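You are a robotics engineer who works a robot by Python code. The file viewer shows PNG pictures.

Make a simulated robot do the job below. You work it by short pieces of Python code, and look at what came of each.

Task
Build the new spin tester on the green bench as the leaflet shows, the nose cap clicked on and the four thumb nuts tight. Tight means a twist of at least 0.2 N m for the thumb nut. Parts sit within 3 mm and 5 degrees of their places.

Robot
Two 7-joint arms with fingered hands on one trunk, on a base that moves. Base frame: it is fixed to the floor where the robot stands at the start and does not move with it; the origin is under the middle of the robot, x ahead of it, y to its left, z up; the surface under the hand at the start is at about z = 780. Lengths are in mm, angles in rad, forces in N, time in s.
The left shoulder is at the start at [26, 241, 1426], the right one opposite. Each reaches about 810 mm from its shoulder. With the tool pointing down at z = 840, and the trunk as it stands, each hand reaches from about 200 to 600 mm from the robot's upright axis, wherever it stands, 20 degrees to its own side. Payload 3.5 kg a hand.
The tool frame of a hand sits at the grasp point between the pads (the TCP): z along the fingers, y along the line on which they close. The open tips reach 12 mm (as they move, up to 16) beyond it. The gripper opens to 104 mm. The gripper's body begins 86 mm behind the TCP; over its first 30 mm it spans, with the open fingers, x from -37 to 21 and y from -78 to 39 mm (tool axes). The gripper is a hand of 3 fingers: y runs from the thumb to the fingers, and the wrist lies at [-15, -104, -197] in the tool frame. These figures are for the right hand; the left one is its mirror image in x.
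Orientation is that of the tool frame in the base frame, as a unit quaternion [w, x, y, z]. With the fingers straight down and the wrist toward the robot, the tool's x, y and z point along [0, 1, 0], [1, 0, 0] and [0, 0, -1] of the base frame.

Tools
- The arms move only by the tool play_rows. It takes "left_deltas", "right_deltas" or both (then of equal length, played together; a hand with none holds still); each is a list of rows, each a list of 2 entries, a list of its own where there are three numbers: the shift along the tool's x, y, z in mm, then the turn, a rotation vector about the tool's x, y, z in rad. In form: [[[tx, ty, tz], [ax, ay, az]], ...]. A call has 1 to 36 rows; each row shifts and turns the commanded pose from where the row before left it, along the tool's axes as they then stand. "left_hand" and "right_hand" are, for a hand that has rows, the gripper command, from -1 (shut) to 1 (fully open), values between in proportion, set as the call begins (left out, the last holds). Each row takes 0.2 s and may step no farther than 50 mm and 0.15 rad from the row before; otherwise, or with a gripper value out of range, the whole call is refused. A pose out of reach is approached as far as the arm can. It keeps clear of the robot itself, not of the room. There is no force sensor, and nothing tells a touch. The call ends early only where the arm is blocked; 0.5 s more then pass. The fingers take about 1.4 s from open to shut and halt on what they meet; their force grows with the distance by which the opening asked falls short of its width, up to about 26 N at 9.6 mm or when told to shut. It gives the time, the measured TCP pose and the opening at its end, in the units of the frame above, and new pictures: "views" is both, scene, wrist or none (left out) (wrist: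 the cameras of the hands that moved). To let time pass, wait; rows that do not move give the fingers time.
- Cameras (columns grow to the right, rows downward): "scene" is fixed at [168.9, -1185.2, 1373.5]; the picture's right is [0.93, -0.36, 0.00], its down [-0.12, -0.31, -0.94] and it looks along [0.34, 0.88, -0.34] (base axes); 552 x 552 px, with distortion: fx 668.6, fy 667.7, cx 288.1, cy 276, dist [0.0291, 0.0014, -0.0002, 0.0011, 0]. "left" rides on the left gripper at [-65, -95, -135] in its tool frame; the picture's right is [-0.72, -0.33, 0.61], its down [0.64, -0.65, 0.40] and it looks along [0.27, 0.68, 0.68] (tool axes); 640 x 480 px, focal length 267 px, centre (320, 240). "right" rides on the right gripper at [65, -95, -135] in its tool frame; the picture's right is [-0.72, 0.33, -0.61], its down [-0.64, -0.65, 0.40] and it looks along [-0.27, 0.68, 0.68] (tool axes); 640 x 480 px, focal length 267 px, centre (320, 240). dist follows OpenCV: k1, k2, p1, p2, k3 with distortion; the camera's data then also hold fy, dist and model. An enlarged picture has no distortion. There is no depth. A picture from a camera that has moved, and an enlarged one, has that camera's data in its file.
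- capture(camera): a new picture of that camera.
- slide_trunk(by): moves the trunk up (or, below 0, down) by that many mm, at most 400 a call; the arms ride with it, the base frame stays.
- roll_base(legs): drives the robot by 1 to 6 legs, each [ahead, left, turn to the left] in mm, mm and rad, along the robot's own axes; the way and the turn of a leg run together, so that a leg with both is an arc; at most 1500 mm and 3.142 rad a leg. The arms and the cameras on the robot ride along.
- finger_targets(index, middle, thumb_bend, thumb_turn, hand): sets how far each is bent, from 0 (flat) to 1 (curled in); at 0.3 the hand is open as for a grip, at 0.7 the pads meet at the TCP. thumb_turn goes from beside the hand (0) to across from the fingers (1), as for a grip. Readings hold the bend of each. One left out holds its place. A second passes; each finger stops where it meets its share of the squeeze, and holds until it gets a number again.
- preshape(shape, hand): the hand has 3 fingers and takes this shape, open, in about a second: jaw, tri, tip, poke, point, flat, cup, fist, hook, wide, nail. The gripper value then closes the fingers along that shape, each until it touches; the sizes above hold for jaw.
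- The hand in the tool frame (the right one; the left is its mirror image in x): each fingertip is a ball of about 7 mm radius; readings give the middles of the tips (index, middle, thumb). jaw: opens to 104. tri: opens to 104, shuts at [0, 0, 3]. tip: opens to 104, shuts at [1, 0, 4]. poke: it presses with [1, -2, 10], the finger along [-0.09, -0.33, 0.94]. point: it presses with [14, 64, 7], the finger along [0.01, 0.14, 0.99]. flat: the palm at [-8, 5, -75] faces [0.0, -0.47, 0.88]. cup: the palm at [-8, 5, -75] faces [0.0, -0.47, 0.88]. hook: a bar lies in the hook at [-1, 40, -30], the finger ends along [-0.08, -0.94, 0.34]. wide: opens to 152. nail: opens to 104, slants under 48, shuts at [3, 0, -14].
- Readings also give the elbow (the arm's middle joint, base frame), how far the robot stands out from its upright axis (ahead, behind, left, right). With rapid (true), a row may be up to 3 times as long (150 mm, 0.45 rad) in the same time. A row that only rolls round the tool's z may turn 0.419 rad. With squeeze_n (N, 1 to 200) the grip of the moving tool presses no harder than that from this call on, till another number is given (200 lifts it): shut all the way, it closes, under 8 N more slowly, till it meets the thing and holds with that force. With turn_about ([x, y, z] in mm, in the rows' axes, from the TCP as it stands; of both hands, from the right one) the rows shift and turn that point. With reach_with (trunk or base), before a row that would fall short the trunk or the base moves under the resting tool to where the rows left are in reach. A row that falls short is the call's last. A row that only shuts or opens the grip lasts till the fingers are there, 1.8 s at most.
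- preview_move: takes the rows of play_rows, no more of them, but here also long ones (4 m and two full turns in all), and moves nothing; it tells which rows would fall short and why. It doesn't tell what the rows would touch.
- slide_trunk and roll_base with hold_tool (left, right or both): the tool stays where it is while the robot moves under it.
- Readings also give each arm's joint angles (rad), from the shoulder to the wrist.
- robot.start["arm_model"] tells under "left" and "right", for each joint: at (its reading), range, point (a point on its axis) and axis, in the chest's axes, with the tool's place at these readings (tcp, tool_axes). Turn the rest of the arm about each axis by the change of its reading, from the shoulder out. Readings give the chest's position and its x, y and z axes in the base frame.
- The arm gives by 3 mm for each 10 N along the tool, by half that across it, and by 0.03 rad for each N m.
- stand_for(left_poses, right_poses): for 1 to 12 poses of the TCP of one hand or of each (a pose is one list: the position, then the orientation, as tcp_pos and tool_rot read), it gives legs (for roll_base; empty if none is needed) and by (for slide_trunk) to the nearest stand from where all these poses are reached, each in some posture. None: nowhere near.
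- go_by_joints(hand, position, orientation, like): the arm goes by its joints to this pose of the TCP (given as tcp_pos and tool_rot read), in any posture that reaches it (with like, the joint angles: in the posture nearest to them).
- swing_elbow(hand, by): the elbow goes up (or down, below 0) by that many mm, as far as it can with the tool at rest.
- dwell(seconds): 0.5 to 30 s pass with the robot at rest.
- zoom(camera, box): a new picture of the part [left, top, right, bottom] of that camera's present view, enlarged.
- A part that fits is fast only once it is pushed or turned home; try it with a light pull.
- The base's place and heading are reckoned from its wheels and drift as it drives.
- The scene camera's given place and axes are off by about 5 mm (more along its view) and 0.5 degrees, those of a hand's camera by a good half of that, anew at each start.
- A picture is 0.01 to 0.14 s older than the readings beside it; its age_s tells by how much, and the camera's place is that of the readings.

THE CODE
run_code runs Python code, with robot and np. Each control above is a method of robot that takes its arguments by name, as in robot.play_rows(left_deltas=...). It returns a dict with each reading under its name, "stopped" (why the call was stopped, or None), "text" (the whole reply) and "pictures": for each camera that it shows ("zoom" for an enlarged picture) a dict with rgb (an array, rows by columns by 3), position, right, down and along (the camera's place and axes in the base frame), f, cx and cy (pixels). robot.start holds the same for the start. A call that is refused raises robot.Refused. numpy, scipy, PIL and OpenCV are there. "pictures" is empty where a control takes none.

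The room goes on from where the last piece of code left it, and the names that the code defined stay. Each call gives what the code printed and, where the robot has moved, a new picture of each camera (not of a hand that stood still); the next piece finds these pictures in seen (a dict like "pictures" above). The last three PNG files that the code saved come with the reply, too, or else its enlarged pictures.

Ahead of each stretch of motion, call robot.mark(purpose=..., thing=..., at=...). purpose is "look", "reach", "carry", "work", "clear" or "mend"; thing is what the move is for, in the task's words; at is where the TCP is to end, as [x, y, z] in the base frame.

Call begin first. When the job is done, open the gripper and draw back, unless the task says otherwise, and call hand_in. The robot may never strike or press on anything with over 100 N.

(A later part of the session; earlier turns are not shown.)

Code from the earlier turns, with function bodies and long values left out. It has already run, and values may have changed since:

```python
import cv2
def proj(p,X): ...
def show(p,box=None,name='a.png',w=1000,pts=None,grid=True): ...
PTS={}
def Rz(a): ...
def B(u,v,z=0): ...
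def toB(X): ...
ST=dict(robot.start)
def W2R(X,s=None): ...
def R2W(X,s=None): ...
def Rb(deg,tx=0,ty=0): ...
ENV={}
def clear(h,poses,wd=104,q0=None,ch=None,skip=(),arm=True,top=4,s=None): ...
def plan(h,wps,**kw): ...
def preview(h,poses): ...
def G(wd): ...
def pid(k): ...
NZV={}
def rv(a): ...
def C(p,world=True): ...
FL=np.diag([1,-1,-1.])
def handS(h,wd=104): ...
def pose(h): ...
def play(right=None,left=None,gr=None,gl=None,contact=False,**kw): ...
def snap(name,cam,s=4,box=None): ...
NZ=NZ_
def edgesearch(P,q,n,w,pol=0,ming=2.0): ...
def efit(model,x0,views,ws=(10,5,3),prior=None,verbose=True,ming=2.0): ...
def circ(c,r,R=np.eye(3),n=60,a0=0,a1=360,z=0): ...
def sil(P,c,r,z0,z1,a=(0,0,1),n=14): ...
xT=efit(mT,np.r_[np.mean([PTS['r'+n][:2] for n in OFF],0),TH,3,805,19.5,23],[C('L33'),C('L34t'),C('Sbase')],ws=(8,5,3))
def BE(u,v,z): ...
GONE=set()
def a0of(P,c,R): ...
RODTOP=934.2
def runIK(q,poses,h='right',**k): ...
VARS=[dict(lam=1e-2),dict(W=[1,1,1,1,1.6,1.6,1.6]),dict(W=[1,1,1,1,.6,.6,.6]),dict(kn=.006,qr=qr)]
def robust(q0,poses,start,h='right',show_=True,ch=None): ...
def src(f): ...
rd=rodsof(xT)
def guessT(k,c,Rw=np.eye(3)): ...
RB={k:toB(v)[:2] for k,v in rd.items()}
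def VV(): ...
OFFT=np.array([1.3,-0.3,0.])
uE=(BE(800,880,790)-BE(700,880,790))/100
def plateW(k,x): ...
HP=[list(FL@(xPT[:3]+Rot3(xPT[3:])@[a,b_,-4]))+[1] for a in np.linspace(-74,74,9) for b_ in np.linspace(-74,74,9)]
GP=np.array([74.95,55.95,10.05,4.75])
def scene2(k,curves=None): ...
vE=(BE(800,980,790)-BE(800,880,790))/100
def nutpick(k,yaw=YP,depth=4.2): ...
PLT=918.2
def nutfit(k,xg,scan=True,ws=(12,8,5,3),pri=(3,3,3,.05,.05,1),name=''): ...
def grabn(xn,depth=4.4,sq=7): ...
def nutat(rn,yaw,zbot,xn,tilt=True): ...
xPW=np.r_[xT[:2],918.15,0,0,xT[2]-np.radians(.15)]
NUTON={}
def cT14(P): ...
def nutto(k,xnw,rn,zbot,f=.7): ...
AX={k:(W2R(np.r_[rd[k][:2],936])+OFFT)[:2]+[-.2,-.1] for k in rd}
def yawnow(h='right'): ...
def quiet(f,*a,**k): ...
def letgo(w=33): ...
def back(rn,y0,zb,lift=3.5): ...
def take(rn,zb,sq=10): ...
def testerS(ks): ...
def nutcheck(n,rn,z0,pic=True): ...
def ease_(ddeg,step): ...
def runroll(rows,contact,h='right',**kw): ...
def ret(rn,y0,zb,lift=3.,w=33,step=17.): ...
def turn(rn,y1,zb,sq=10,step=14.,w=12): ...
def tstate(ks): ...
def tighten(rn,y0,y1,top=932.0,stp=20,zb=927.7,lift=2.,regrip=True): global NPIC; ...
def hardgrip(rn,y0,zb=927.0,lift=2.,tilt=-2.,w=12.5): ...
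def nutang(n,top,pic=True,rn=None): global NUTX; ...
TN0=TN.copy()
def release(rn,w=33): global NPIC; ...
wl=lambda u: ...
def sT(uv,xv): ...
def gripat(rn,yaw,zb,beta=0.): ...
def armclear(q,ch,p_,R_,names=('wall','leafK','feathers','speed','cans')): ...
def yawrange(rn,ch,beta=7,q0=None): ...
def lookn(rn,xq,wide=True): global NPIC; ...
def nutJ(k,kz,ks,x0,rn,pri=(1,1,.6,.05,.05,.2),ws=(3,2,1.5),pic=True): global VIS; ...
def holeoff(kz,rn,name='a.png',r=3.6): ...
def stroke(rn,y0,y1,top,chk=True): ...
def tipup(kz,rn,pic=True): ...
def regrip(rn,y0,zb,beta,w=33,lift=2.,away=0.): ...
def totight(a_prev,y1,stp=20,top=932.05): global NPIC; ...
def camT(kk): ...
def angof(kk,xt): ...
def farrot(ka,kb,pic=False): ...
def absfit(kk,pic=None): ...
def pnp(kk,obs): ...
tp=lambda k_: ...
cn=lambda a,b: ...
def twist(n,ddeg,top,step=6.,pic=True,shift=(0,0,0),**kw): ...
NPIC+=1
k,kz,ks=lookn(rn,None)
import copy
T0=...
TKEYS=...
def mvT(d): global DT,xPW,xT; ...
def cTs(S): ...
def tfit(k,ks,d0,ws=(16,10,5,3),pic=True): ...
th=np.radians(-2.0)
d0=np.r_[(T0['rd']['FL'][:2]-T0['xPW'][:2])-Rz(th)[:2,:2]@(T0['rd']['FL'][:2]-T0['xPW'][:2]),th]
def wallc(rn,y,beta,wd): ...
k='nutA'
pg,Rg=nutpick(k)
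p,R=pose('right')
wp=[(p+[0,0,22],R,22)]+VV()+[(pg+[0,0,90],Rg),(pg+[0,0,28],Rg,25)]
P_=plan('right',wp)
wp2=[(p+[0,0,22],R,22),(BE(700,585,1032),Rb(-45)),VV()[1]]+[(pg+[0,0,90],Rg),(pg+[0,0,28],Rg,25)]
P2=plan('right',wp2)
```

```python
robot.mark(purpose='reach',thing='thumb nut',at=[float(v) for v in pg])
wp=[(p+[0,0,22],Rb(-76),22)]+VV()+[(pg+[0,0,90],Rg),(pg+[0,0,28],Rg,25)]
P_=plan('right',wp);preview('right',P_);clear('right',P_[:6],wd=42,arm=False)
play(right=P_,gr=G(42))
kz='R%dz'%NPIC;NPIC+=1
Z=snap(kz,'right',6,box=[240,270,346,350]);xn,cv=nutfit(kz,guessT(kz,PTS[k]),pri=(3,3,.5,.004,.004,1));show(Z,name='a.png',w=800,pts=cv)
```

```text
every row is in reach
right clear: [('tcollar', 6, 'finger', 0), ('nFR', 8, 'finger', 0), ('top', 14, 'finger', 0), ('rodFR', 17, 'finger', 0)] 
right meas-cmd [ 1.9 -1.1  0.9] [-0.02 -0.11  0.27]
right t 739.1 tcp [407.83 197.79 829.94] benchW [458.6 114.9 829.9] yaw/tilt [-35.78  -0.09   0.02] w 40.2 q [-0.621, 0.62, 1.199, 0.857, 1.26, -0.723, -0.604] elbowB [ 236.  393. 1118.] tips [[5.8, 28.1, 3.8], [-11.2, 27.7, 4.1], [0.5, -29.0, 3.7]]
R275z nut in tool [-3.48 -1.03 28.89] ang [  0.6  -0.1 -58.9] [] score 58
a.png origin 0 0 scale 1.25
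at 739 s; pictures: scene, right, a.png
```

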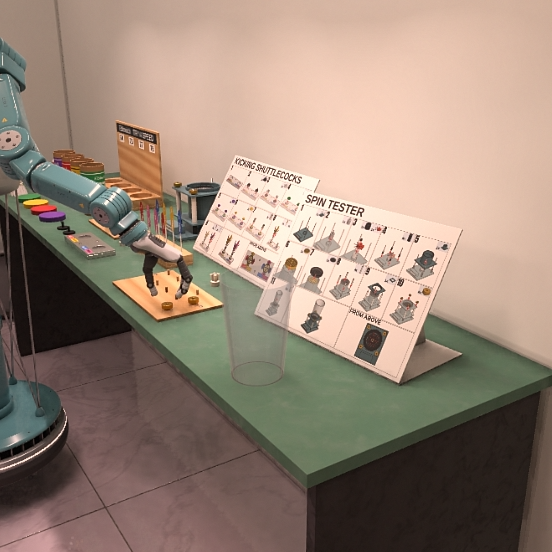

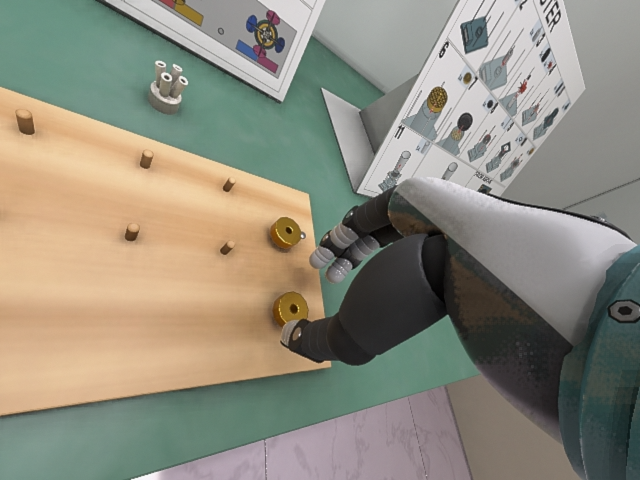

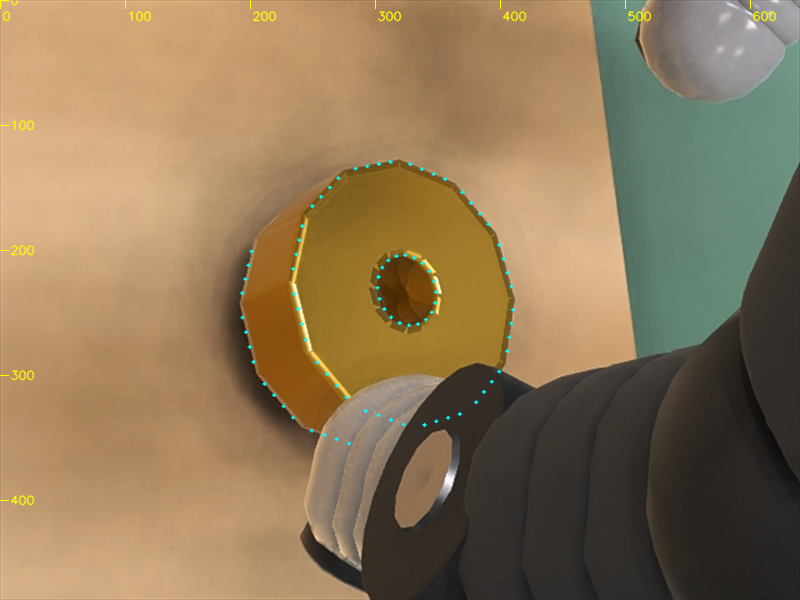

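```python
grabn(xn,sq=6)
print(ST['right_width'],ST['right_fingertips'])
rn='BL'
robot.mark(purpose='carry',thing='thumb nut',at=[float(v) for v in nutat(rn,-30,PLT+4,np.r_[FL.T@[-2.3,.9,-.4],0,0,0],False)[0]])
p,R=pose('right');play(right=plan('right',[(p+[0,0,12],R,8),(p+[0,0,40],R,20)],rnd=4))
kz='R%dz'%NPIC;NPIC+=1
Z=snap(kz,'right',6,box=[250,255,356,335]);xg=xn.copy();xg[:3]=FL.T@[-2.4,.9,-.6];xq,cv=nutfit(kz,xg,pri=(2,2,.6,.06,.06,1),ws=(20,12,8,5,3));show(Z,name='a.png',w=800,pts=cv)
GONE.add(k);ENV.pop(k)
```

```text
right meas-cmd [ 0.7 -0.2  1.1] [ 0.01 -0.03 -0.04]
right t 740.6 tcp [406.26 197.57 800.67] benchW [457.  115.  800.7] yaw/tilt [-35.8   -0.1    0.03] w 40.2 q [-0.524, 0.658, 1.194, 0.668, 1.318, -0.682, -0.784] elbowB [ 261.  394. 1112.] tips [[5.8, 28.1, 3.8], [-11.2, 27.7, 4.1], [0.5, -29.0, 3.7]]
right meas-cmd [0.3 0.  0.4] [ 0.01  0.01 -0.01]
right t 741.8 tcp [406.26 197.57 800.67] benchW [457.  115.  800.7] yaw/tilt [-35.8   -0.1    0.03] w 21.3 q [-0.525, 0.658, 1.194, 0.67, 1.318, -0.682, -0.782] elbowB [ 261.  394. 1112.] tips [[6.5, 17.5, 4.0], [-10.7, 17.2, 4.2], [-0.2, -16.2, 2.5]]
21.3 [[6.5, 17.5, 4.0], [-10.7, 17.2, 4.2], [-0.2, -16.2, 2.5]]
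right meas-cmd [1.2 0.1 0.2] [ 0.06 -0.12 -0.08]
right t 743.2 tcp [406.76 197.6  840.76] benchW [457.5 114.9 840.8] yaw/tilt [-35.83  -0.14   0.08] w 21.5 q [-0.654, 0.609, 1.211, 0.909, 1.248, -0.74, -0.559] elbowB [ 229.  392. 1124.] tips [[6.3, 17.8, 2.8], [-10.4, 17.9, 3.6], [0.0, -17.5, 3.3]]
R276z nut in tool [-3.27  2.88  0.51] ang [  0.7  -1.9 -62.4] [] score 34
a.png origin 0 0 scale 1.25
at 743 s; pictures: scene, right, a.png
```

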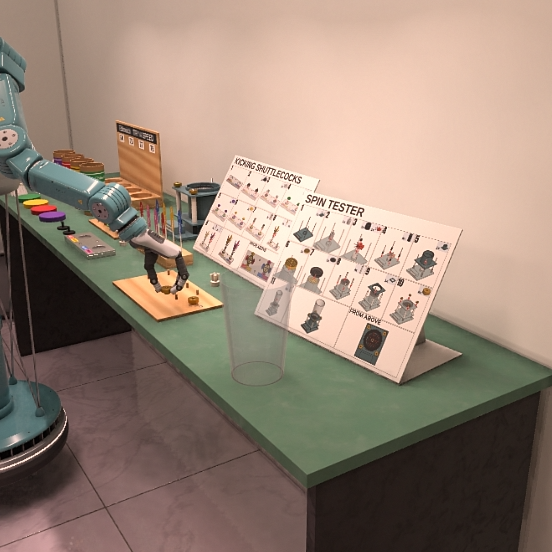

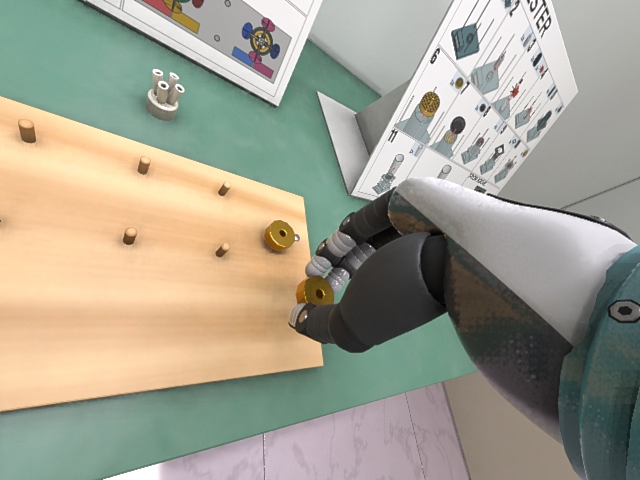

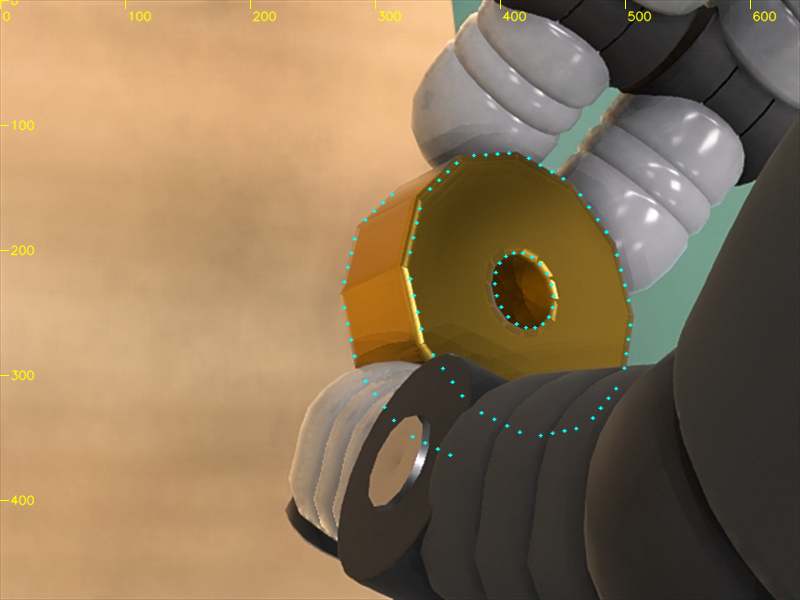

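```python
xq[:3]=FL.T@[-2.7,2.0,-.6]
pt,Rt=nutat(rn,-28,RODTOP+7,xq,tilt=False);p,R=pose('right')
wp=[(np.r_[p[:2],940],R)]+VV()[::-1]+[(pt-uE*22-vE*14+[0,0,22],Rt,30),(pt,Rt,10)]
P_=plan('right',wp);Q=robust(np.array(ST['right_joint angles']),P_,(p,R));clear('right',P_,wd=22,top=6);preview('right',P_);print(len(P_))
q=Q[-1]
for y in (-28,-35,-42,-48):
    g=gripat(rn,y,932.3,0);Qy,e=runIK(q,[g]*3,**VARS[0]);q=Qy[-1];print(y,q.round(2),round(e,1),armclear(q,None,*g))
```

```text
end [ 1.05  0.4  -0.6   0.76  0.15 -1.24  1.06] err 0.2 margin [0.23 0.8  1.23 0.17 1.61 0.43 1.84] | j1 of variants [1.05, 1.05, 1.06, 1.03] errs [0, 0, 0, 0] max j2 1.19
right clear: [('wall', 10, 'finger', 29), ('rodBL', 16, 'finger', 29), ('top', 26, 'finger', 29), ('tcollar', 27, 'finger', 28), ('wBL', 32, 'finger', 29), ('scr', 40, 'finger', 29)] ('ikerr 0.1', 'q', [1.06, 0.41, -0.64, 0.76, 0.18, -1.24, 1.08], 'elbow', [549.0, 644.0, 1170.0])
every row is in reach
30
-28 [ 1.05  0.37 -0.61  0.68  0.14 -1.18  1.07] 0.0 (np.float64(18.430671150233252), 'wall', 'palm')
-35 [ 1.11  0.32 -0.62  0.55  0.09 -1.19  1.18] 0.2 (np.float64(18.38153288626836), 'wall', 'palm')
-42 [ 1.23  0.22 -0.63  0.27  0.04 -1.13  1.28] 0.2 (np.float64(18.696880069997633), 'wall', 'palm')
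-48 [ 1.25  0.19 -0.63  0.2   0.02 -1.14  1.39] 8.5 (np.float64(19.253860758698806), 'wall', 'palm')
at 743 s; pictures: scene
```

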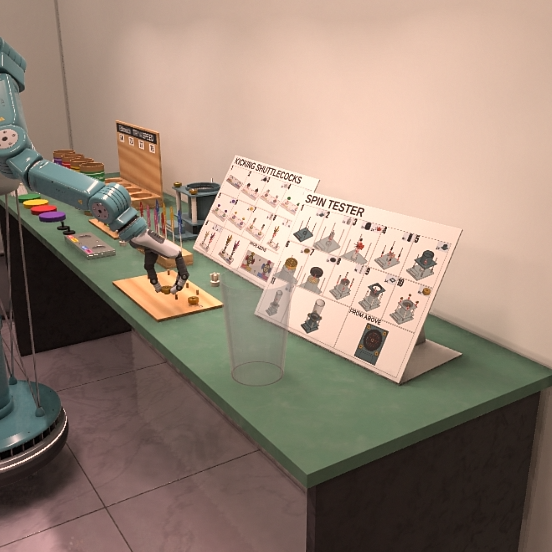

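```python
Rt=Rb(-22)@rv(np.radians([-1.5,0,0]));pt=W2R(np.r_[rd[rn][:2],RODTOP+7+14])+OFFT-Rt@(FL@xq[:3])-uE*1.0
wp=[(np.r_[p[:2],940],R)]+VV()[::-1]+[(pt-uE*22-vE*14+[0,0,22],Rt,30),(pt,Rt,10)]
P_=plan('right',wp);clear('right',P_,wd=22,top=3);preview('right',P_)
play(right=P_)
k,kz,ks=lookn(rn,xq)
x2,cv=nutfit(kz,xq,pri=(3,3,.6,.08,.08,1),ws=(25,14,8,5,3))
xw,xi=nutJ(k,kz,ks,plateW(k,x2),rn,ws=(6,4,2.5,1.5),pri=(1.5,1.5,1.2,.06,.06,.2))
show(C(k),name='b.png',w=1200,pts=[proj(C(k),c) for c in cT14(C(k))])
```

```text
right clear: [('wall', 11, 'finger', 29), ('rodBL', 16, 'finger', 29), ('tcollar', 25, 'finger', 28)] ('ikerr 0.1', 'q', [1.0, 0.45, -0.63, 0.87, 0.2, -1.21, 1.0], 'elbow', [544.0, 627.0, 1159.0])
every row is in reach
right meas-cmd [ 0.1  0.1 -2.8] [0.2  0.25 0.09]
right t 749.4 tcp [726.45 888.76 952.4 ] benchW [898.5 735.7 952.4] yaw/tilt [-21.93  -1.27   0.13] w 18.5 q [0.972, 0.398, -0.485, 0.843, 0.096, -1.206, 0.935] elbowB [ 538.  638. 1152.] tips [[5.7, 17.2, 4.1], [-11.0, 16.4, 4.1], [0.0, -17.5, 3.3]]
R277 nz [-2.23  3.2   0.02] [-0.61 -0.32  0.  ] inl 67 / 86
R277z nut in tool [-2.26  1.98  0.61] ang [  2.5  -1.8 -65.3] [] score 39
fit [717.54 912.45 952.41   0.02   0.01   0.27] inliers 95 of 236 rms 0.5
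bottom off [-0.33  1.77] top off [-0.26  1.53] bottom z 938.42 above tip 4.22
in tool [-2.65  2.48  1.42] [  2.3  -1.3 -67. ]
a.png origin 0 0 scale 1.4062
c.png origin 299 217 scale 6.4286
b.png origin 0 0 scale 0.4688
at 749 s; pictures: scene, right, a.png, c.png, b.png
```

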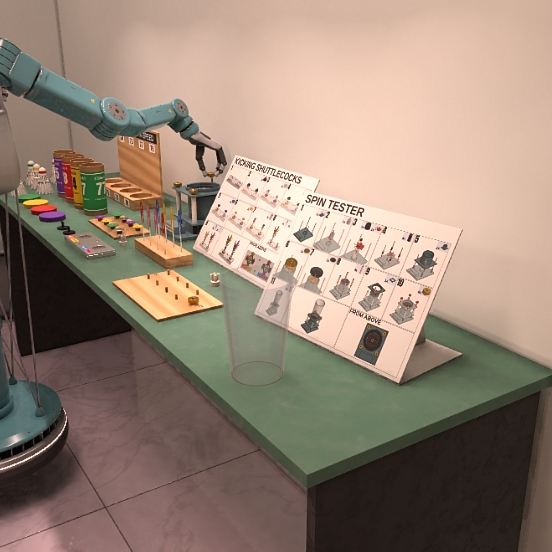

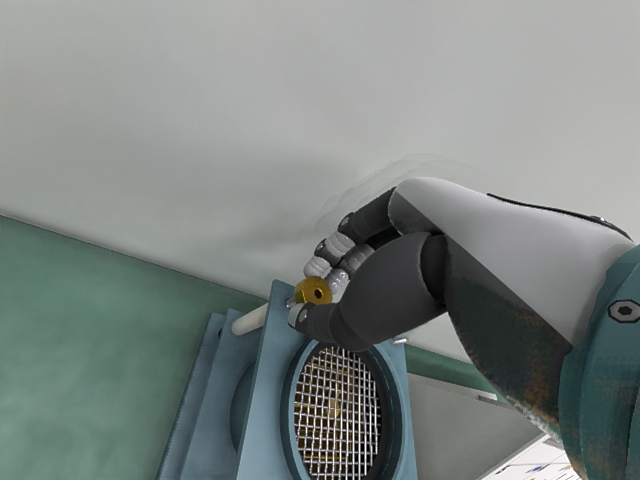

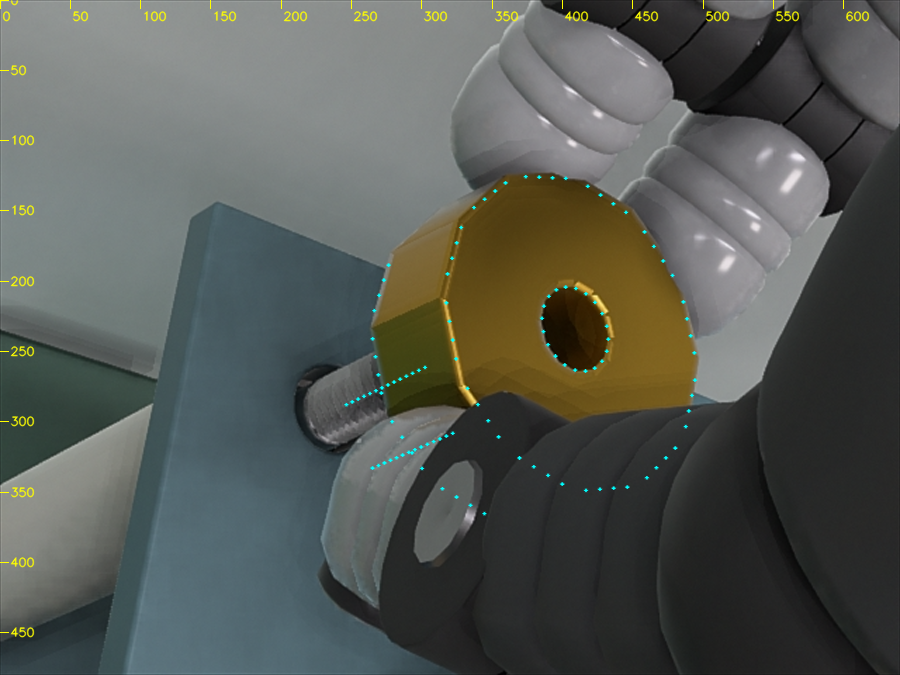

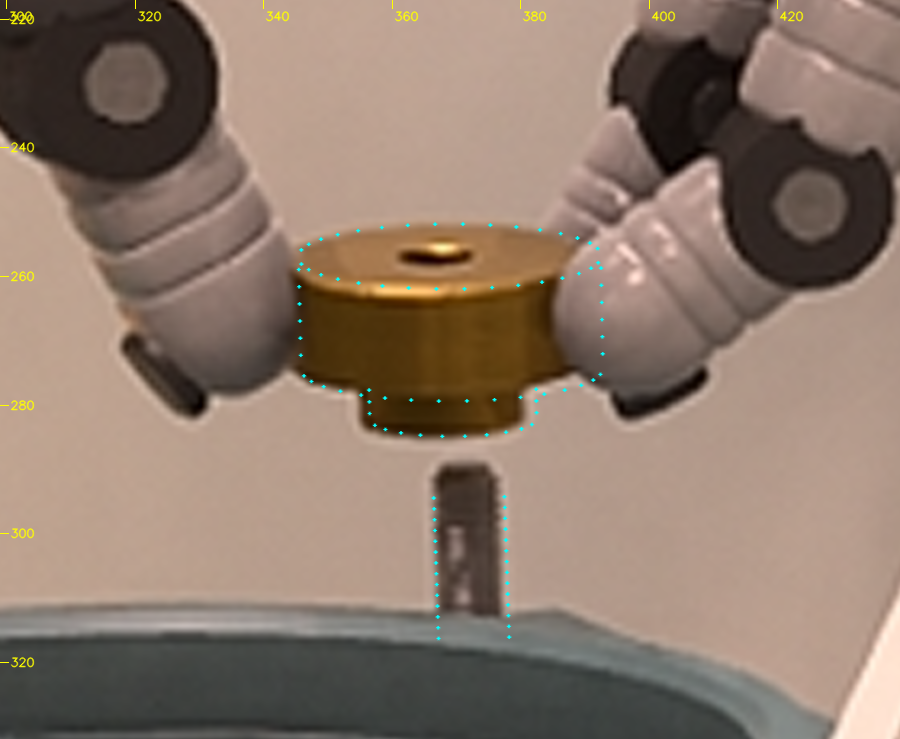

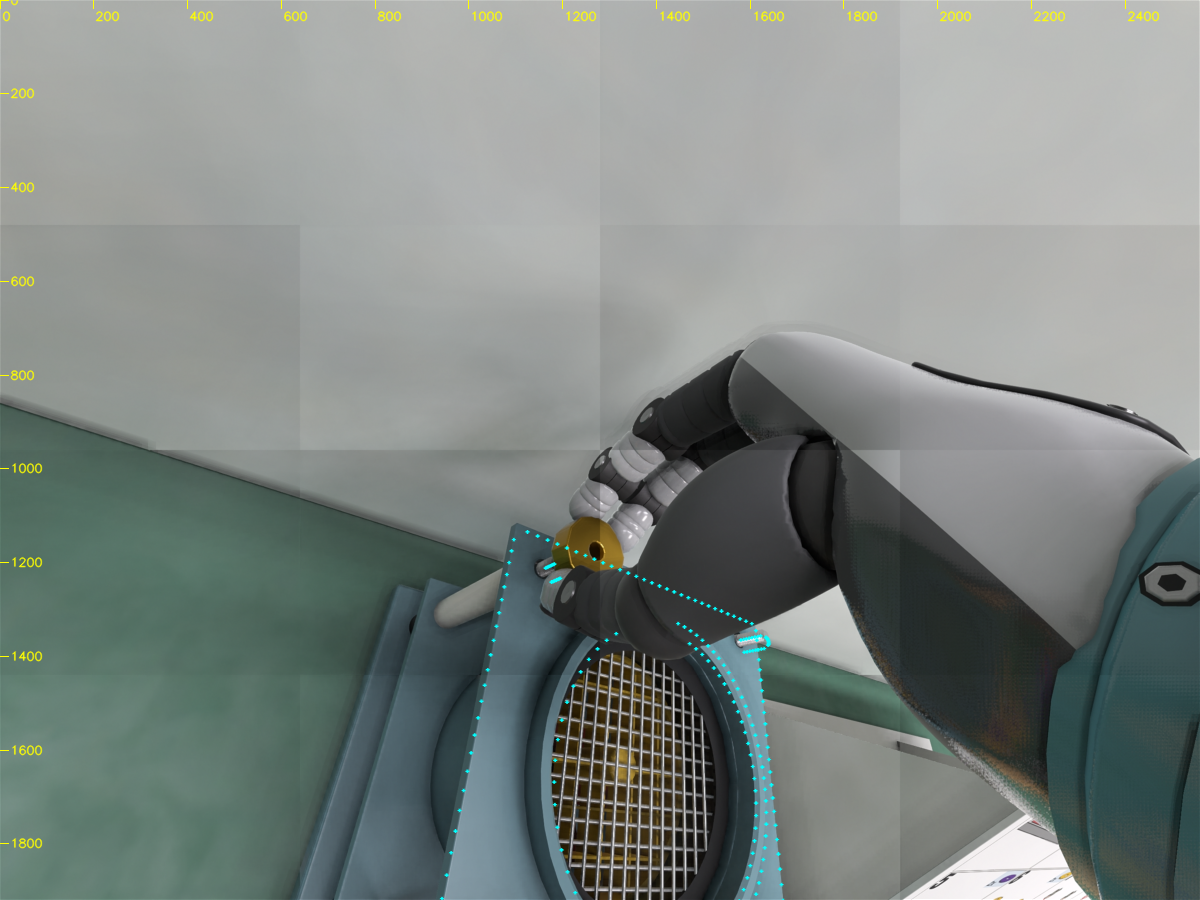

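```python
from matplotlib.path import Path as MPath
HP=MPath(np.array([[1140,1300],[1190,1190],[1160,1130],[1210,1020],[1350,850],[1560,690],[1900,720],[2560,950],[2560,1920],[2240,1920],[1950,1500],[1780,1300],[1470,1430],[1280,1380]])/4)
def unocc(curves,P0,mn=4):
    out=[]
    for c in curves:
        q=proj(P0,c)/4;ok=~HP.contains_points(q,radius=0)&(q[:,0]>2)&(q[:,0]<638)&(q[:,1]>2)&(q[:,1]<478)
        i=0
        while i<len(c):
            j=i
            while j<len(c) and ok[j]:j+=1
            if j-i>=mn:out.append(c[i:j])
            i=j+1
    return out
def inl(P,curves,w=3,t=1.):
    n=0
    for c in curves:
        q=proj(P,c);tt=np.gradient(q,axis=0);nn=np.c_[tt[:,1],-tt[:,0]];nn/=np.linalg.norm(nn,axis=1)[:,None]+1e-9
        d,ok=edgesearch(P,q,nn,w);n+=int((ok&(np.abs(d)<t)).sum())
    return n
def dens(c,f=3):
    t=np.linspace(0,len(c)-1,(len(c)-1)*f+1);return np.stack([np.interp(t,np.arange(len(c)),c[:,i]) for i in range(3)],1)
def cT15(P):
    out=cT14(P);c=xPW[:3];R_=Rz(xPW[5]);hw=GP[0];a0=a0of(P,c,R_)
    for k_ in range(4):
        Rk=R_@Rz(k_*np.pi/2);dk=Rk.T@(P['position']-c)
        if dk[0]>hw+15:out.append(np.linspace(c+Rk@[hw-.3,-hw+3,0],c+Rk@[hw-.3,hw-3,0],30))
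    out.append(circ(c+[0,0,10.05],55.95,R_,24,a0-70,a0+70))
    return [dens(x,2) for x in out]
def locfit2(k,kz=None,starts=None,pic=None):
    key=pid(k);NZV.pop(key,None);P=C(k);t0=P['position'];cur=unocc(cT15(P),P);res=[]
    def model(e,Q):
        Rn=rv(e[3:]);return [(c-t0-e[:3])@Rn+t0 for c in cur]
    for s in (starts or [(-1.5,0,.5),(-3.5,0,.5),(.5,0,.5),(-1.5,2,.5),(-1.5,-2,.5),(-1.5,0,-1.5),(-1.5,0,2.5),(0,-3,0),(-3,-3,0)]):
        e=efit(model,np.r_[s,0,0,0],[P],ws=(14,8,5,3),prior=NZ*.6,verbose=False);res.append((inl(P,model(e,P)),e))
    res.sort(key=lambda a:-a[0]);n,e=res[0];NZV[key]=e
    print(k,'nz',e[:3].round(2),np.degrees(e[3:]).round(2),'inl',[r[0] for r in res],'of',sum(len(c) for c in cur))
    if pic:
        P=C(k);q=np.vstack([proj(P,c) for c in cur]);show(P,name=pic,w=1000,box=[max(0,q[:,0].min()-60),max(0,q[:,1].min()-60),min(2560,q[:,0].max()+60),min(1920,q[:,1].max()+60)],pts=[proj(P,c) for c in cur])
print(NZ)
locfit2(k,pic='b.png')
xw,xi=nutJ(k,kz,ks,plateW(k,x2),rn,ws=(8,5,2.5,1.5),pri=(1.5,1.5,1.2,.06,.06,.2))
```

```text
Traceback (most recent call last):
  File "code437", line 1, in <module>
    from matplotlib.path import Path as MPath
ModuleNotFoundError: No module named 'matplotlib'
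at 749 s; pictures: none, as the robot has not moved
```

```python
HM=np.zeros((480,640),np.uint8);cv2.fillPoly(HM,[np.int32(np.array([[1140,1300],[1190,1190],[1160,1130],[1210,1020],[1350,850],[1560,690],[1900,720],[2560,950],[2560,1920],[2240,1920],[1950,1500],[1780,1300],[1470,1430],[1280,1380]])/4)],1)
def unocc(curves,P0,mn=4):
    out=[]
    for c in curves:
        q=proj(P0,c)/4;ok=(q[:,0]>2)&(q[:,0]<638)&(q[:,1]>2)&(q[:,1]<478);qi=np.clip(q.astype(int),0,[639,479]);ok&=HM[qi[:,1],qi[:,0]]==0
        i=0
        while i<len(c):
            j=i
            while j<len(c) and ok[j]:j+=1
            if j-i>=mn:out.append(c[i:j])
            i=j+1
    return out
def inl(P,curves,w=3,t=1.):
    n=0
    for c in curves:
        q=proj(P,c);tt=np.gradient(q,axis=0);nn=np.c_[tt[:,1],-tt[:,0]];nn/=np.linalg.norm(nn,axis=1)[:,None]+1e-9
        d,ok=edgesearch(P,q,nn,w);n+=int((ok&(np.abs(d)<t)).sum())
    return n
def dens(c,f=3):
    t=np.linspace(0,len(c)-1,(len(c)-1)*f+1);return np.stack([np.interp(t,np.arange(len(c)),c[:,i]) for i in range(3)],1)
def cT15(P):
    out=cT14(P);c=xPW[:3];R_=Rz(xPW[5]);hw=GP[0];a0=a0of(P,c,R_)
    for k_ in range(4):
        Rk=R_@Rz(k_*np.pi/2);dk=Rk.T@(P['position']-c)
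        if dk[0]>hw+15:out.append(np.linspace(c+Rk@[hw-.3,-hw+3,0],c+Rk@[hw-.3,hw-3,0],30))
    out.append(circ(c+[0,0,10.05],55.95,R_,24,a0-70,a0+70))
    return [dens(x,2) for x in out]
def locfit2(k,kz=None,starts=None,pic=None):
    key=pid(k);NZV.pop(key,None);P=C(k);t0=P['position'];cur=unocc(cT15(P),P);res=[]
    def model(e,Q):
        Rn=rv(e[3:]);return [(c-t0-e[:3])@Rn+t0 for c in cur]
    for s in (starts or [(-1.5,0,.5),(-3.5,0,.5),(.5,0,.5),(-1.5,2,.5),(-1.5,-2,.5),(-1.5,0,-1.5),(-1.5,0,2.5),(0,-3,0),(-3,-3,0)]):
        e=efit(model,np.r_[s,0,0,0],[P],ws=(14,8,5,3),prior=NZ*.6,verbose=False);res.append((inl(P,model(e,P)),e))
    res.sort(key=lambda a:-a[0]);n,e=res[0];NZV[key]=e
    print(k,'nz',e[:3].round(2),np.degrees(e[3:]).round(2),'inl',[r[0] for r in res],'of',sum(len(c) for c in cur))
    if pic:
        P=C(k);q=np.vstack([proj(P,c) for c in cur]);show(P,name=pic,w=1000,box=[max(0,q[:,0].min()-60),max(0,q[:,1].min()-60),min(2560,q[:,0].max()+60),min(1920,q[:,1].max()+60)],pts=[proj(P,c) for c in cur])
print(NZ)
locfit2(k,pic='b.png')
xw,xi=nutJ(k,kz,ks,plateW(k,x2),rn,ws=(8,5,2.5,1.5),pri=(1.5,1.5,1.2,.06,.06,.2))
```

```text
[0.6 0.6 0.6 0.  0.  0. ]
R277 nz [-2.23 -0.64  0.92] [-0.05  0.01 -0.36] inl [233, 230, 228, 228, 228, 227, 223, 223, 121] of 318
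b.png origin 878 1061 scale 1.1641
fit [715.86 909.86 952.85   0.04   0.     0.27] inliers 94 of 236 rms 0.55
bottom off [-2.38 -0.13] top off [-2.46 -0.63] bottom z 938.86 above tip 4.66
in tool [-2.16  2.02  0.57] [  1.6  -2.  -66.8]
a.png origin 0 0 scale 1.4062
c.png origin 297 217 scale 6.4286
at 749 s; pictures: b.png, a.png, c.png
```

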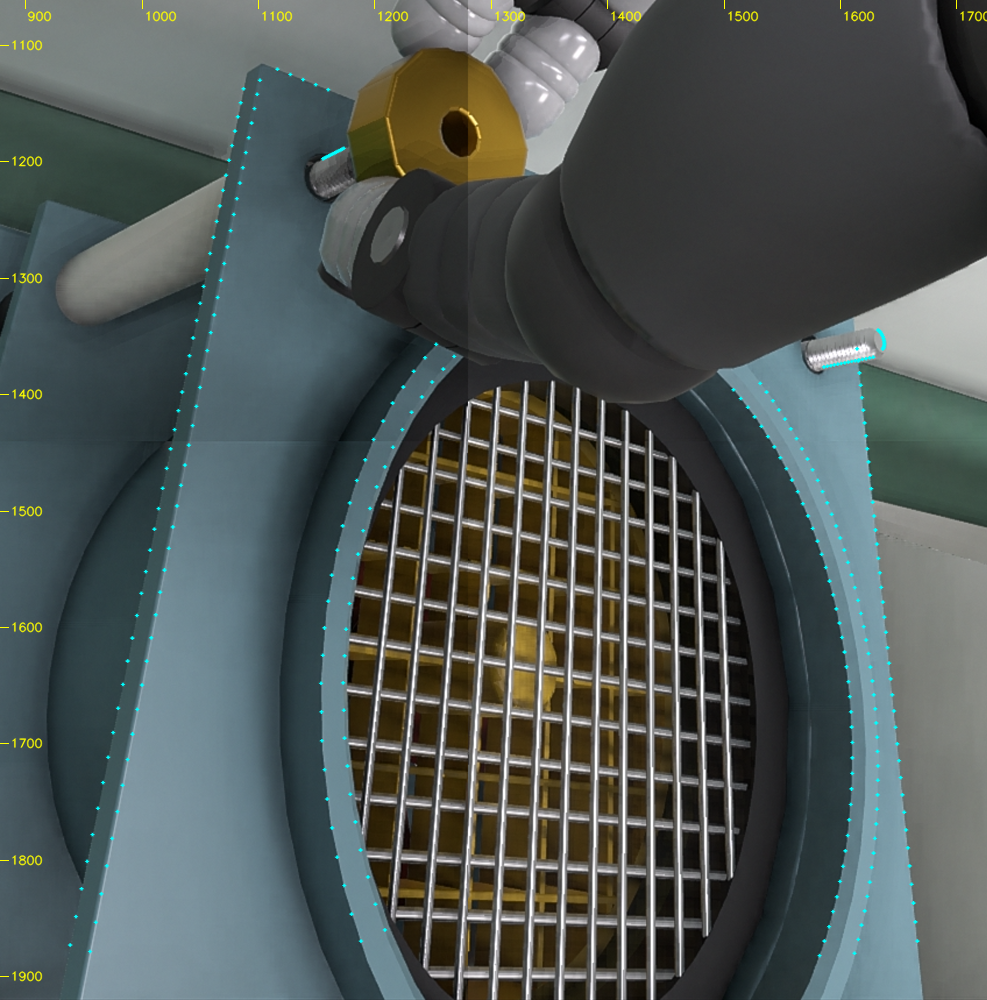

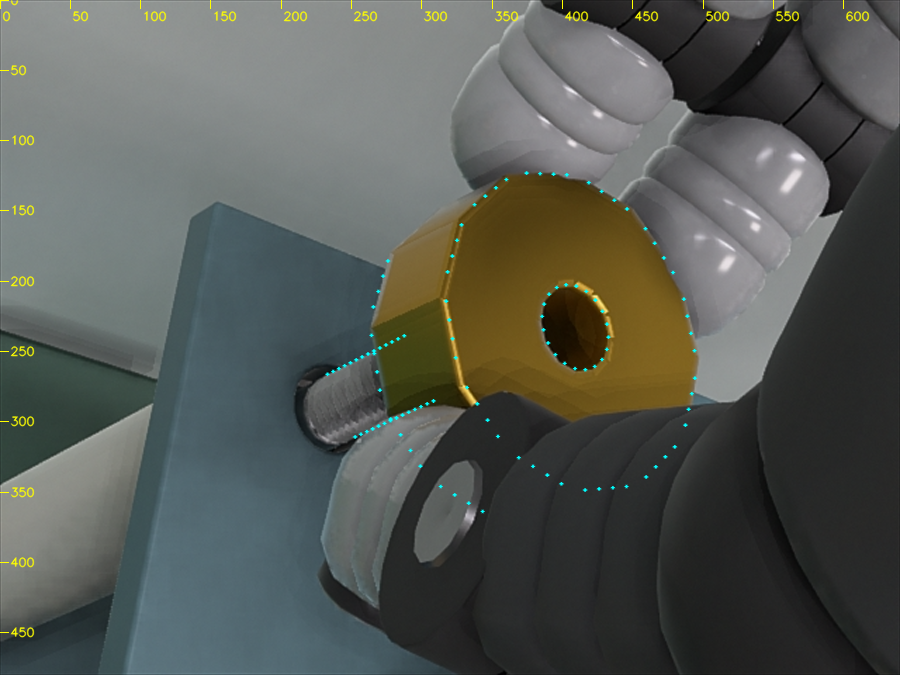

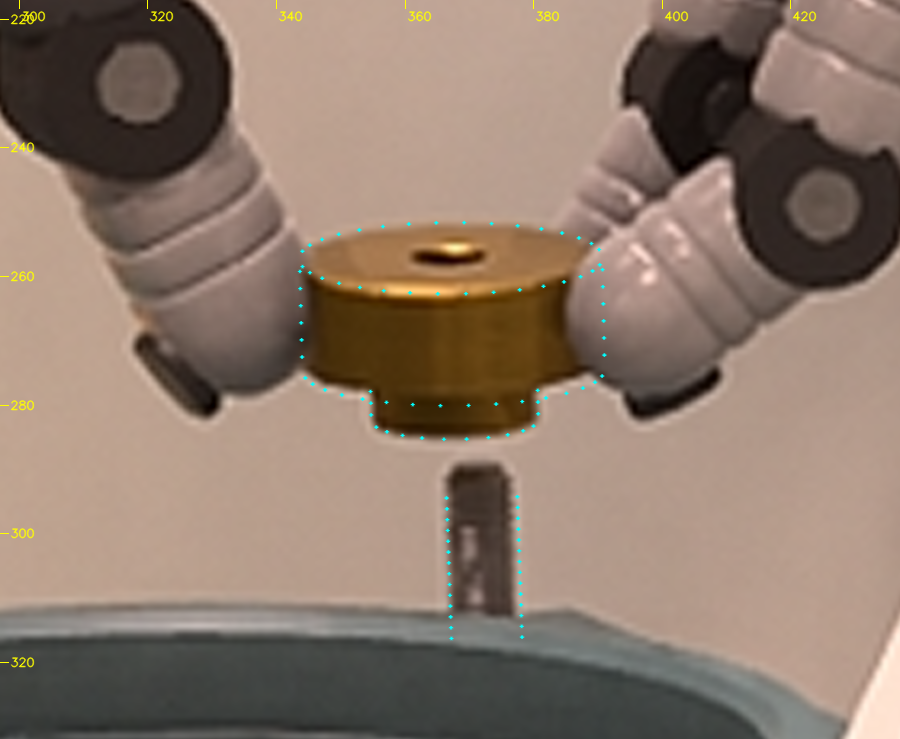

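```python
p1,R1=nutto(k,xw,rn,RODTOP+2.3,f=.5);p,R=pose('right');print((p1-p).round(2));tN=np.array([-2.2,2.0,0.]);c=p1+R1@tN
ps=[(p+(p1-p)*.6+[0,0,.8],R),(p1,R1)]
for dz,dy in ((1.5,-.5),(3.2,-2),(4.6,-4),(5.5,-6)):
    Rn=Rz(np.radians(dy))@R1;ps.append((c-[0,0,dz]-Rn@tN,Rn))
play(right=ps+[ps[-1]],contact=True)
def lookn(rn,xq=None):
    global NPIC
    n=NPIC;NPIC+=1;k='R%d'%n;kz=k+'z';ks='S%d'%n
    snap(k,'right',4);snap(kz,'right',6,box=[250,255,356,335]);snap(ks,'scene',6,box=[150,130,242,222])
    locfit2(k);return k,kz,ks
k,kz,ks=lookn(rn)
xw,xi2=nutJ(k,kz,ks,plateW(k,xi),rn,ws=(8,5,2.5,1.5),pri=(1.5,1.5,1.2,.06,.06,.2));print(ST['right_fingertips'])
```

```text
[ 2.3   0.85 -2.4 ]
right meas-cmd [0.6 0.1 0.6] [-0.    0.17 -0.25]
right t 751.0 tcp [729.03 889.76 944.5 ] benchW [901.2 736.2 944.5] yaw/tilt [-27.91  -1.46  -0.9 ] w 18.6 q [1.037, 0.335, -0.503, 0.686, 0.021, -1.201, 1.038] elbowB [ 547.  664. 1164.] tips [[5.7, 17.2, 4.1], [-11.0, 16.4, 4.1], [0.9, -17.4, 3.4]]
R278 nz [-1.52 -0.08  0.48] [-0.15  0.09 -0.47] inl [192, 190, 190, 189, 183, 182, 146, 115, 114] of 266
fit [718.15 911.28 944.83   0.01  -0.01   0.13] inliers 86 of 236 rms 0.39
bottom off [0.26 0.31] top off [0.08 0.25] bottom z 930.83 above tip -3.37
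in tool [-1.96  1.7   0.35] [  0.8  -1.6 -68.9]
a.png origin 0 0 scale 1.4062
c.png origin 301 231 scale 6.4286
[[5.7, 17.2, 4.1], [-11.0, 16.4, 4.1], [0.9, -17.4, 3.4]]
at 751 s; pictures: scene, right, a.png, c.png
```

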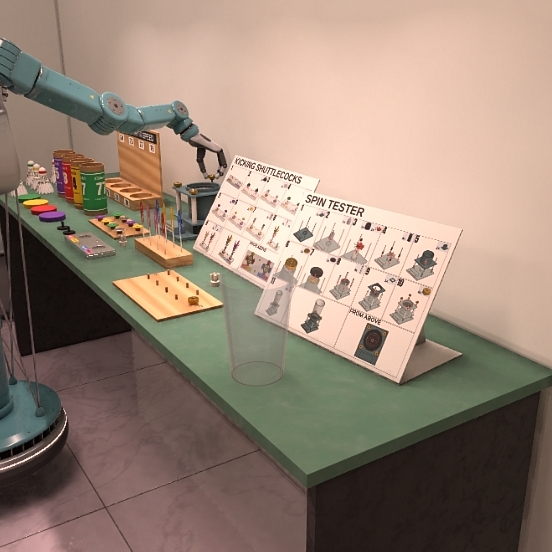

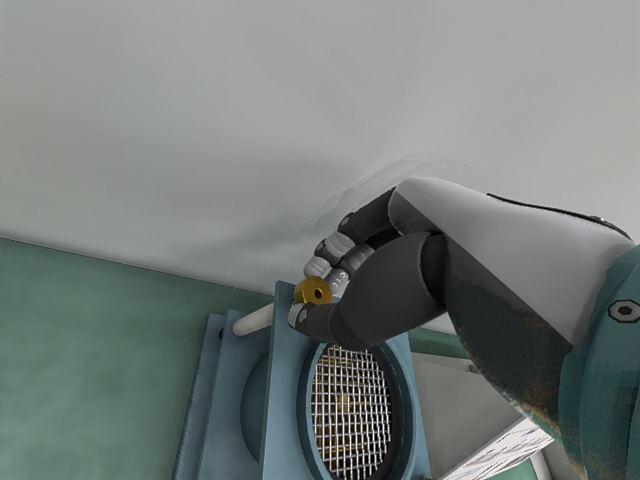

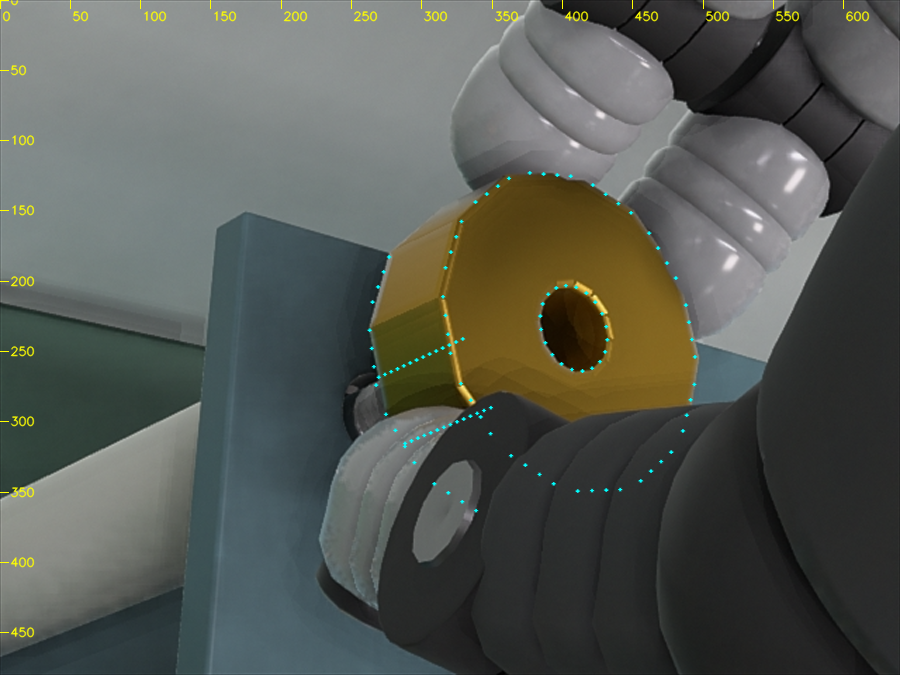

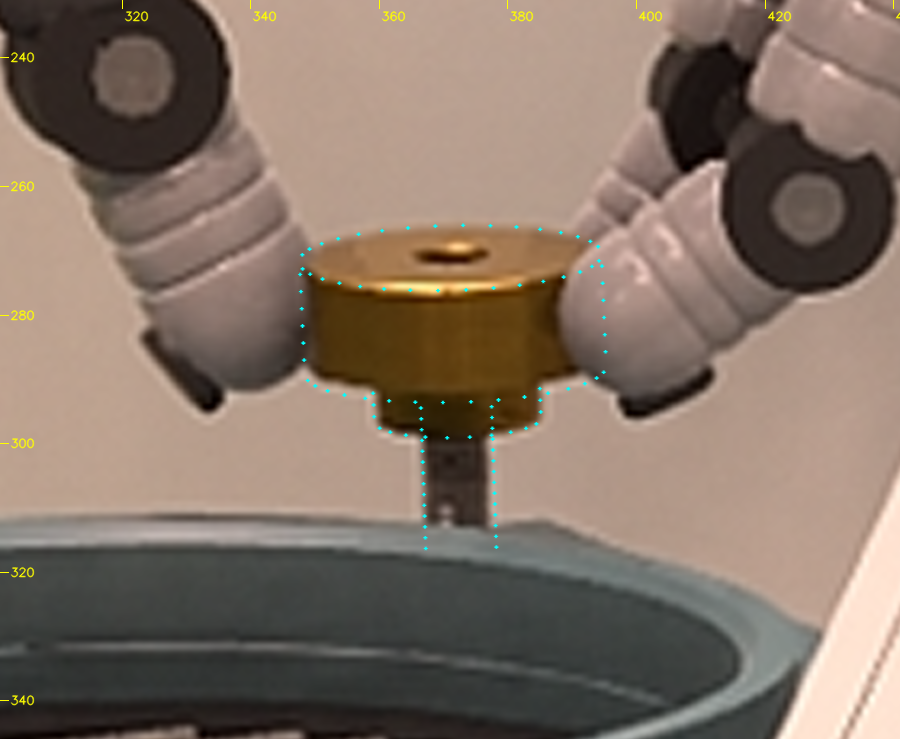

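```python
p,R=pose('right');tN=np.array([-2.1,1.8,0.]);c=p+R@tN;print(c.round(2),AX[rn])
ps=[]
for dz,dy in ((1.5,-.5),(4,-1.5),(6.5,-3),(8.2,-5),(9.0,-7),(9.2,-8)):
    Rn=Rz(np.radians(dy))@R;ps.append((c-[0,0,dz]-Rn@tN,Rn))
preview('right',ps);play(right=ps+[ps[-1]],contact=True)
e=nutcheck(NPIC,rn,936.2);NPIC+=1;print(ST['right_fingertips'])
```

```text
[730.21 887.26 944.58] [728.71 885.75]
every row is in reach
right meas-cmd [-0.1  0.1  1. ] [-0.02 -0.1   0.13]
right t 753.1 tcp [729.39 889.9  935.3 ] benchW [901.6 736.3 935.3] yaw/tilt [-35.91  -1.46  -0.9 ] w 18.7 q [1.122, 0.26, -0.517, 0.468, -0.051, -1.162, 1.18] elbowB [ 543.  689. 1185.] tips [[5.7, 17.2, 4.1], [-11.0, 16.4, 4.1], [0.1, -17.3, 2.9]]
S279 BL side 0.16 top 936.14 bottom above plate 3.94 roll 0.3
c.png origin 302 247 scale 6.4286
  tester shift 0.37
a.png origin 0 0 scale 1.25
[[5.7, 17.2, 4.1], [-11.0, 16.4, 4.1], [0.1, -17.3, 2.9]]
at 753 s; pictures: scene, right, c.png, a.png
```

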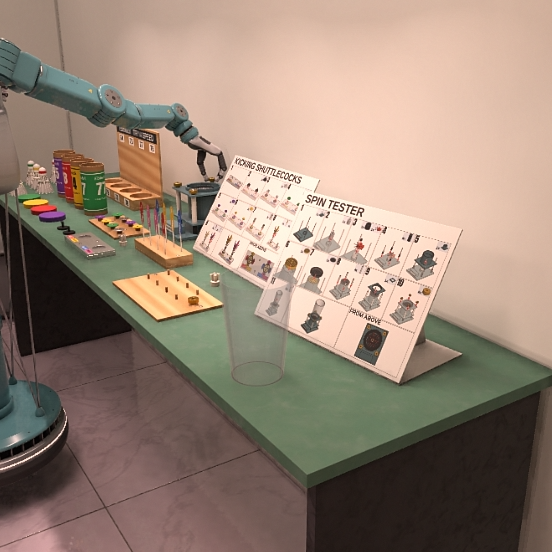

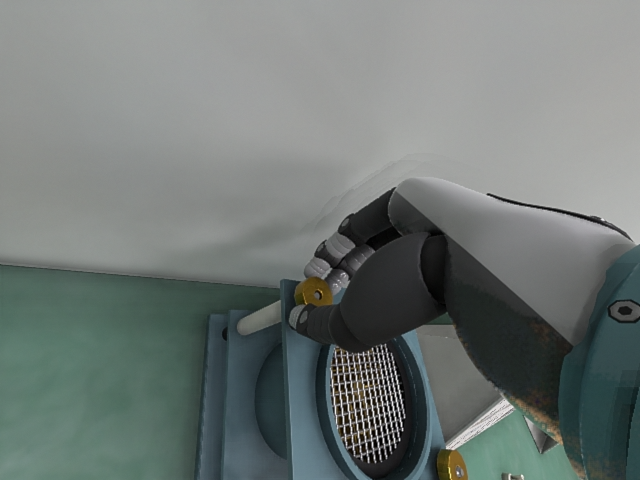

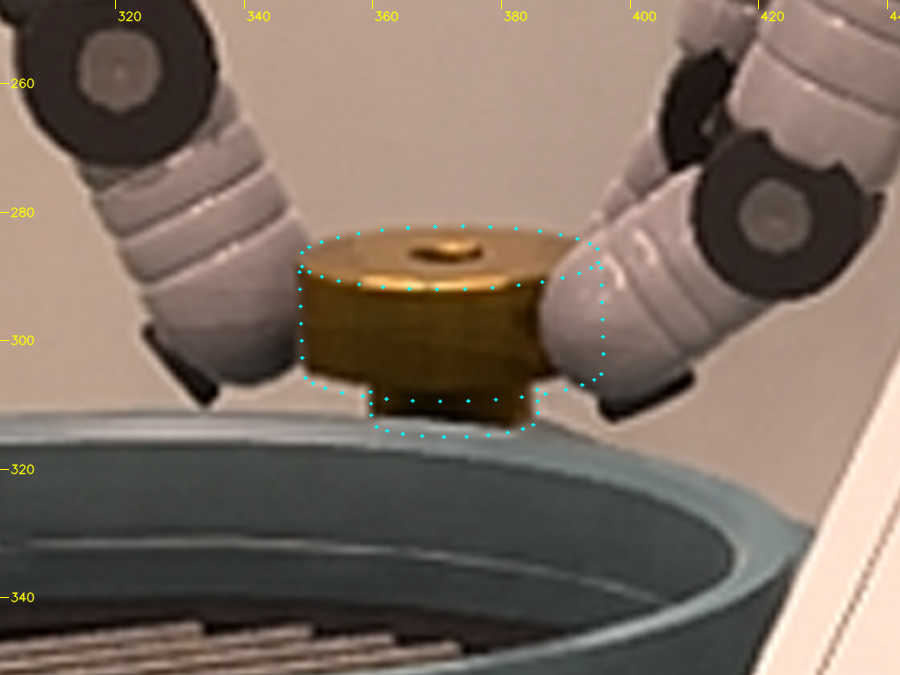

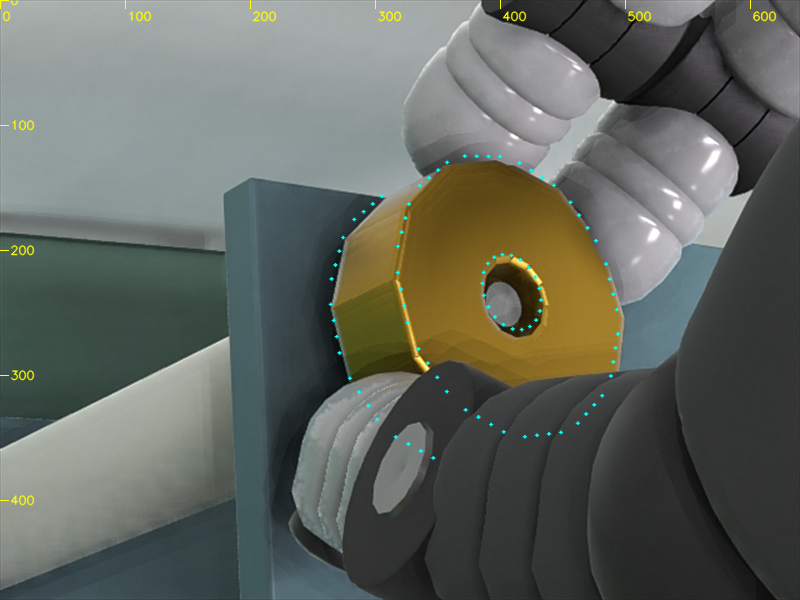

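```python
AX['BL']=np.array([730.1,887.2]);NUTON['BL']=936.2;ENV['nBL']=('c',RB['BL'].copy(),13,922,936.3);ATROD='BR'
k='nutD';p,R=pose('right')
qn=np.array([-0.621,0.62,1.199,0.857,1.26,-0.723,-0.604])
for y in (-36,-45,-55):
    pg,Rg=nutpick(k,y);Q,e=runIK(qn,[(pg+[0,0,28],Rg)]*4+[(pg,Rg)]*3,**VARS[0]);print(y,Q[-1].round(2),e)
    clear('right',[(pg+[0,0,90],Rg),(pg+[0,0,28],Rg),(pg,Rg)],wd=42,q0=Q[3],skip=(k,'table'))
pg,Rg=nutpick(k,-45)
wp=[(p+[0,0,20]-uE*2,R,12),(p+[0,0,45]-uE*30-vE*15,Rb(-28),30)]+VV()+[(pg+[0,0,90],Rg),(pg+[0,0,28],Rg,25)]
P_=plan('right',wp);clear('right',P_,wd=42,arm=False,skip=(k,));preview('right',P_+[(pg+[0,0,14],Rg),(pg,Rg)]);print(len(P_))
```

```text
-36 [-0.3   0.85  1.09  0.36  1.3  -0.63 -0.86] 0.21827357634567013
right clear: [('pegb4', 17, 'finger', 2), ('pegw4', 46, 'finger', 2), ('pegb3', 72, 'finger', 2), ('pegw3', 91, 'finger', 2)] ('ikerr 0.1', 'q', [-0.31, 0.85, 1.06, 0.37, 1.33, -0.62, -0.85], 'elbow', [334.0, 388.0, 1133.0])
-45 [-0.38  0.77  1.01  0.59  1.09 -0.57 -0.38] 0.21011688200571882
right clear: [('pegb4', 13, 'finger', 2), ('pegw4', 49, 'finger', 2), ('pegb3', 68, 'finger', 2), ('pegw3', 86, 'finger', 2)] ('ikerr 0.1', 'q', [-0.39, 0.78, 0.98, 0.59, 1.11, -0.56, -0.36], 'elbow', [309.0, 392.0, 1121.0])
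-55 [-0.41  0.75  0.94  0.7   0.82 -0.56  0.1 ] 0.14736800012347323
right clear: [('pegb4', 10, 'finger', 2), ('pegw4', 43, 'finger', 2), ('pegb3', 64, 'finger', 2), ('pegw3', 81, 'finger', 2)] ('ikerr 0.1', 'q', [-0.42, 0.75, 0.93, 0.7, 0.83, -0.55, 0.12], 'elbow', [300.0, 395.0, 1116.0])
right clear: [('wall', 7, 'finger', 0), ('nBL', 8, 'finger', 0), ('top', 9, 'finger', 0), ('rodBL', 18, 'finger', 0)] 
every row is in reach
27
at 753 s; pictures: scene
```

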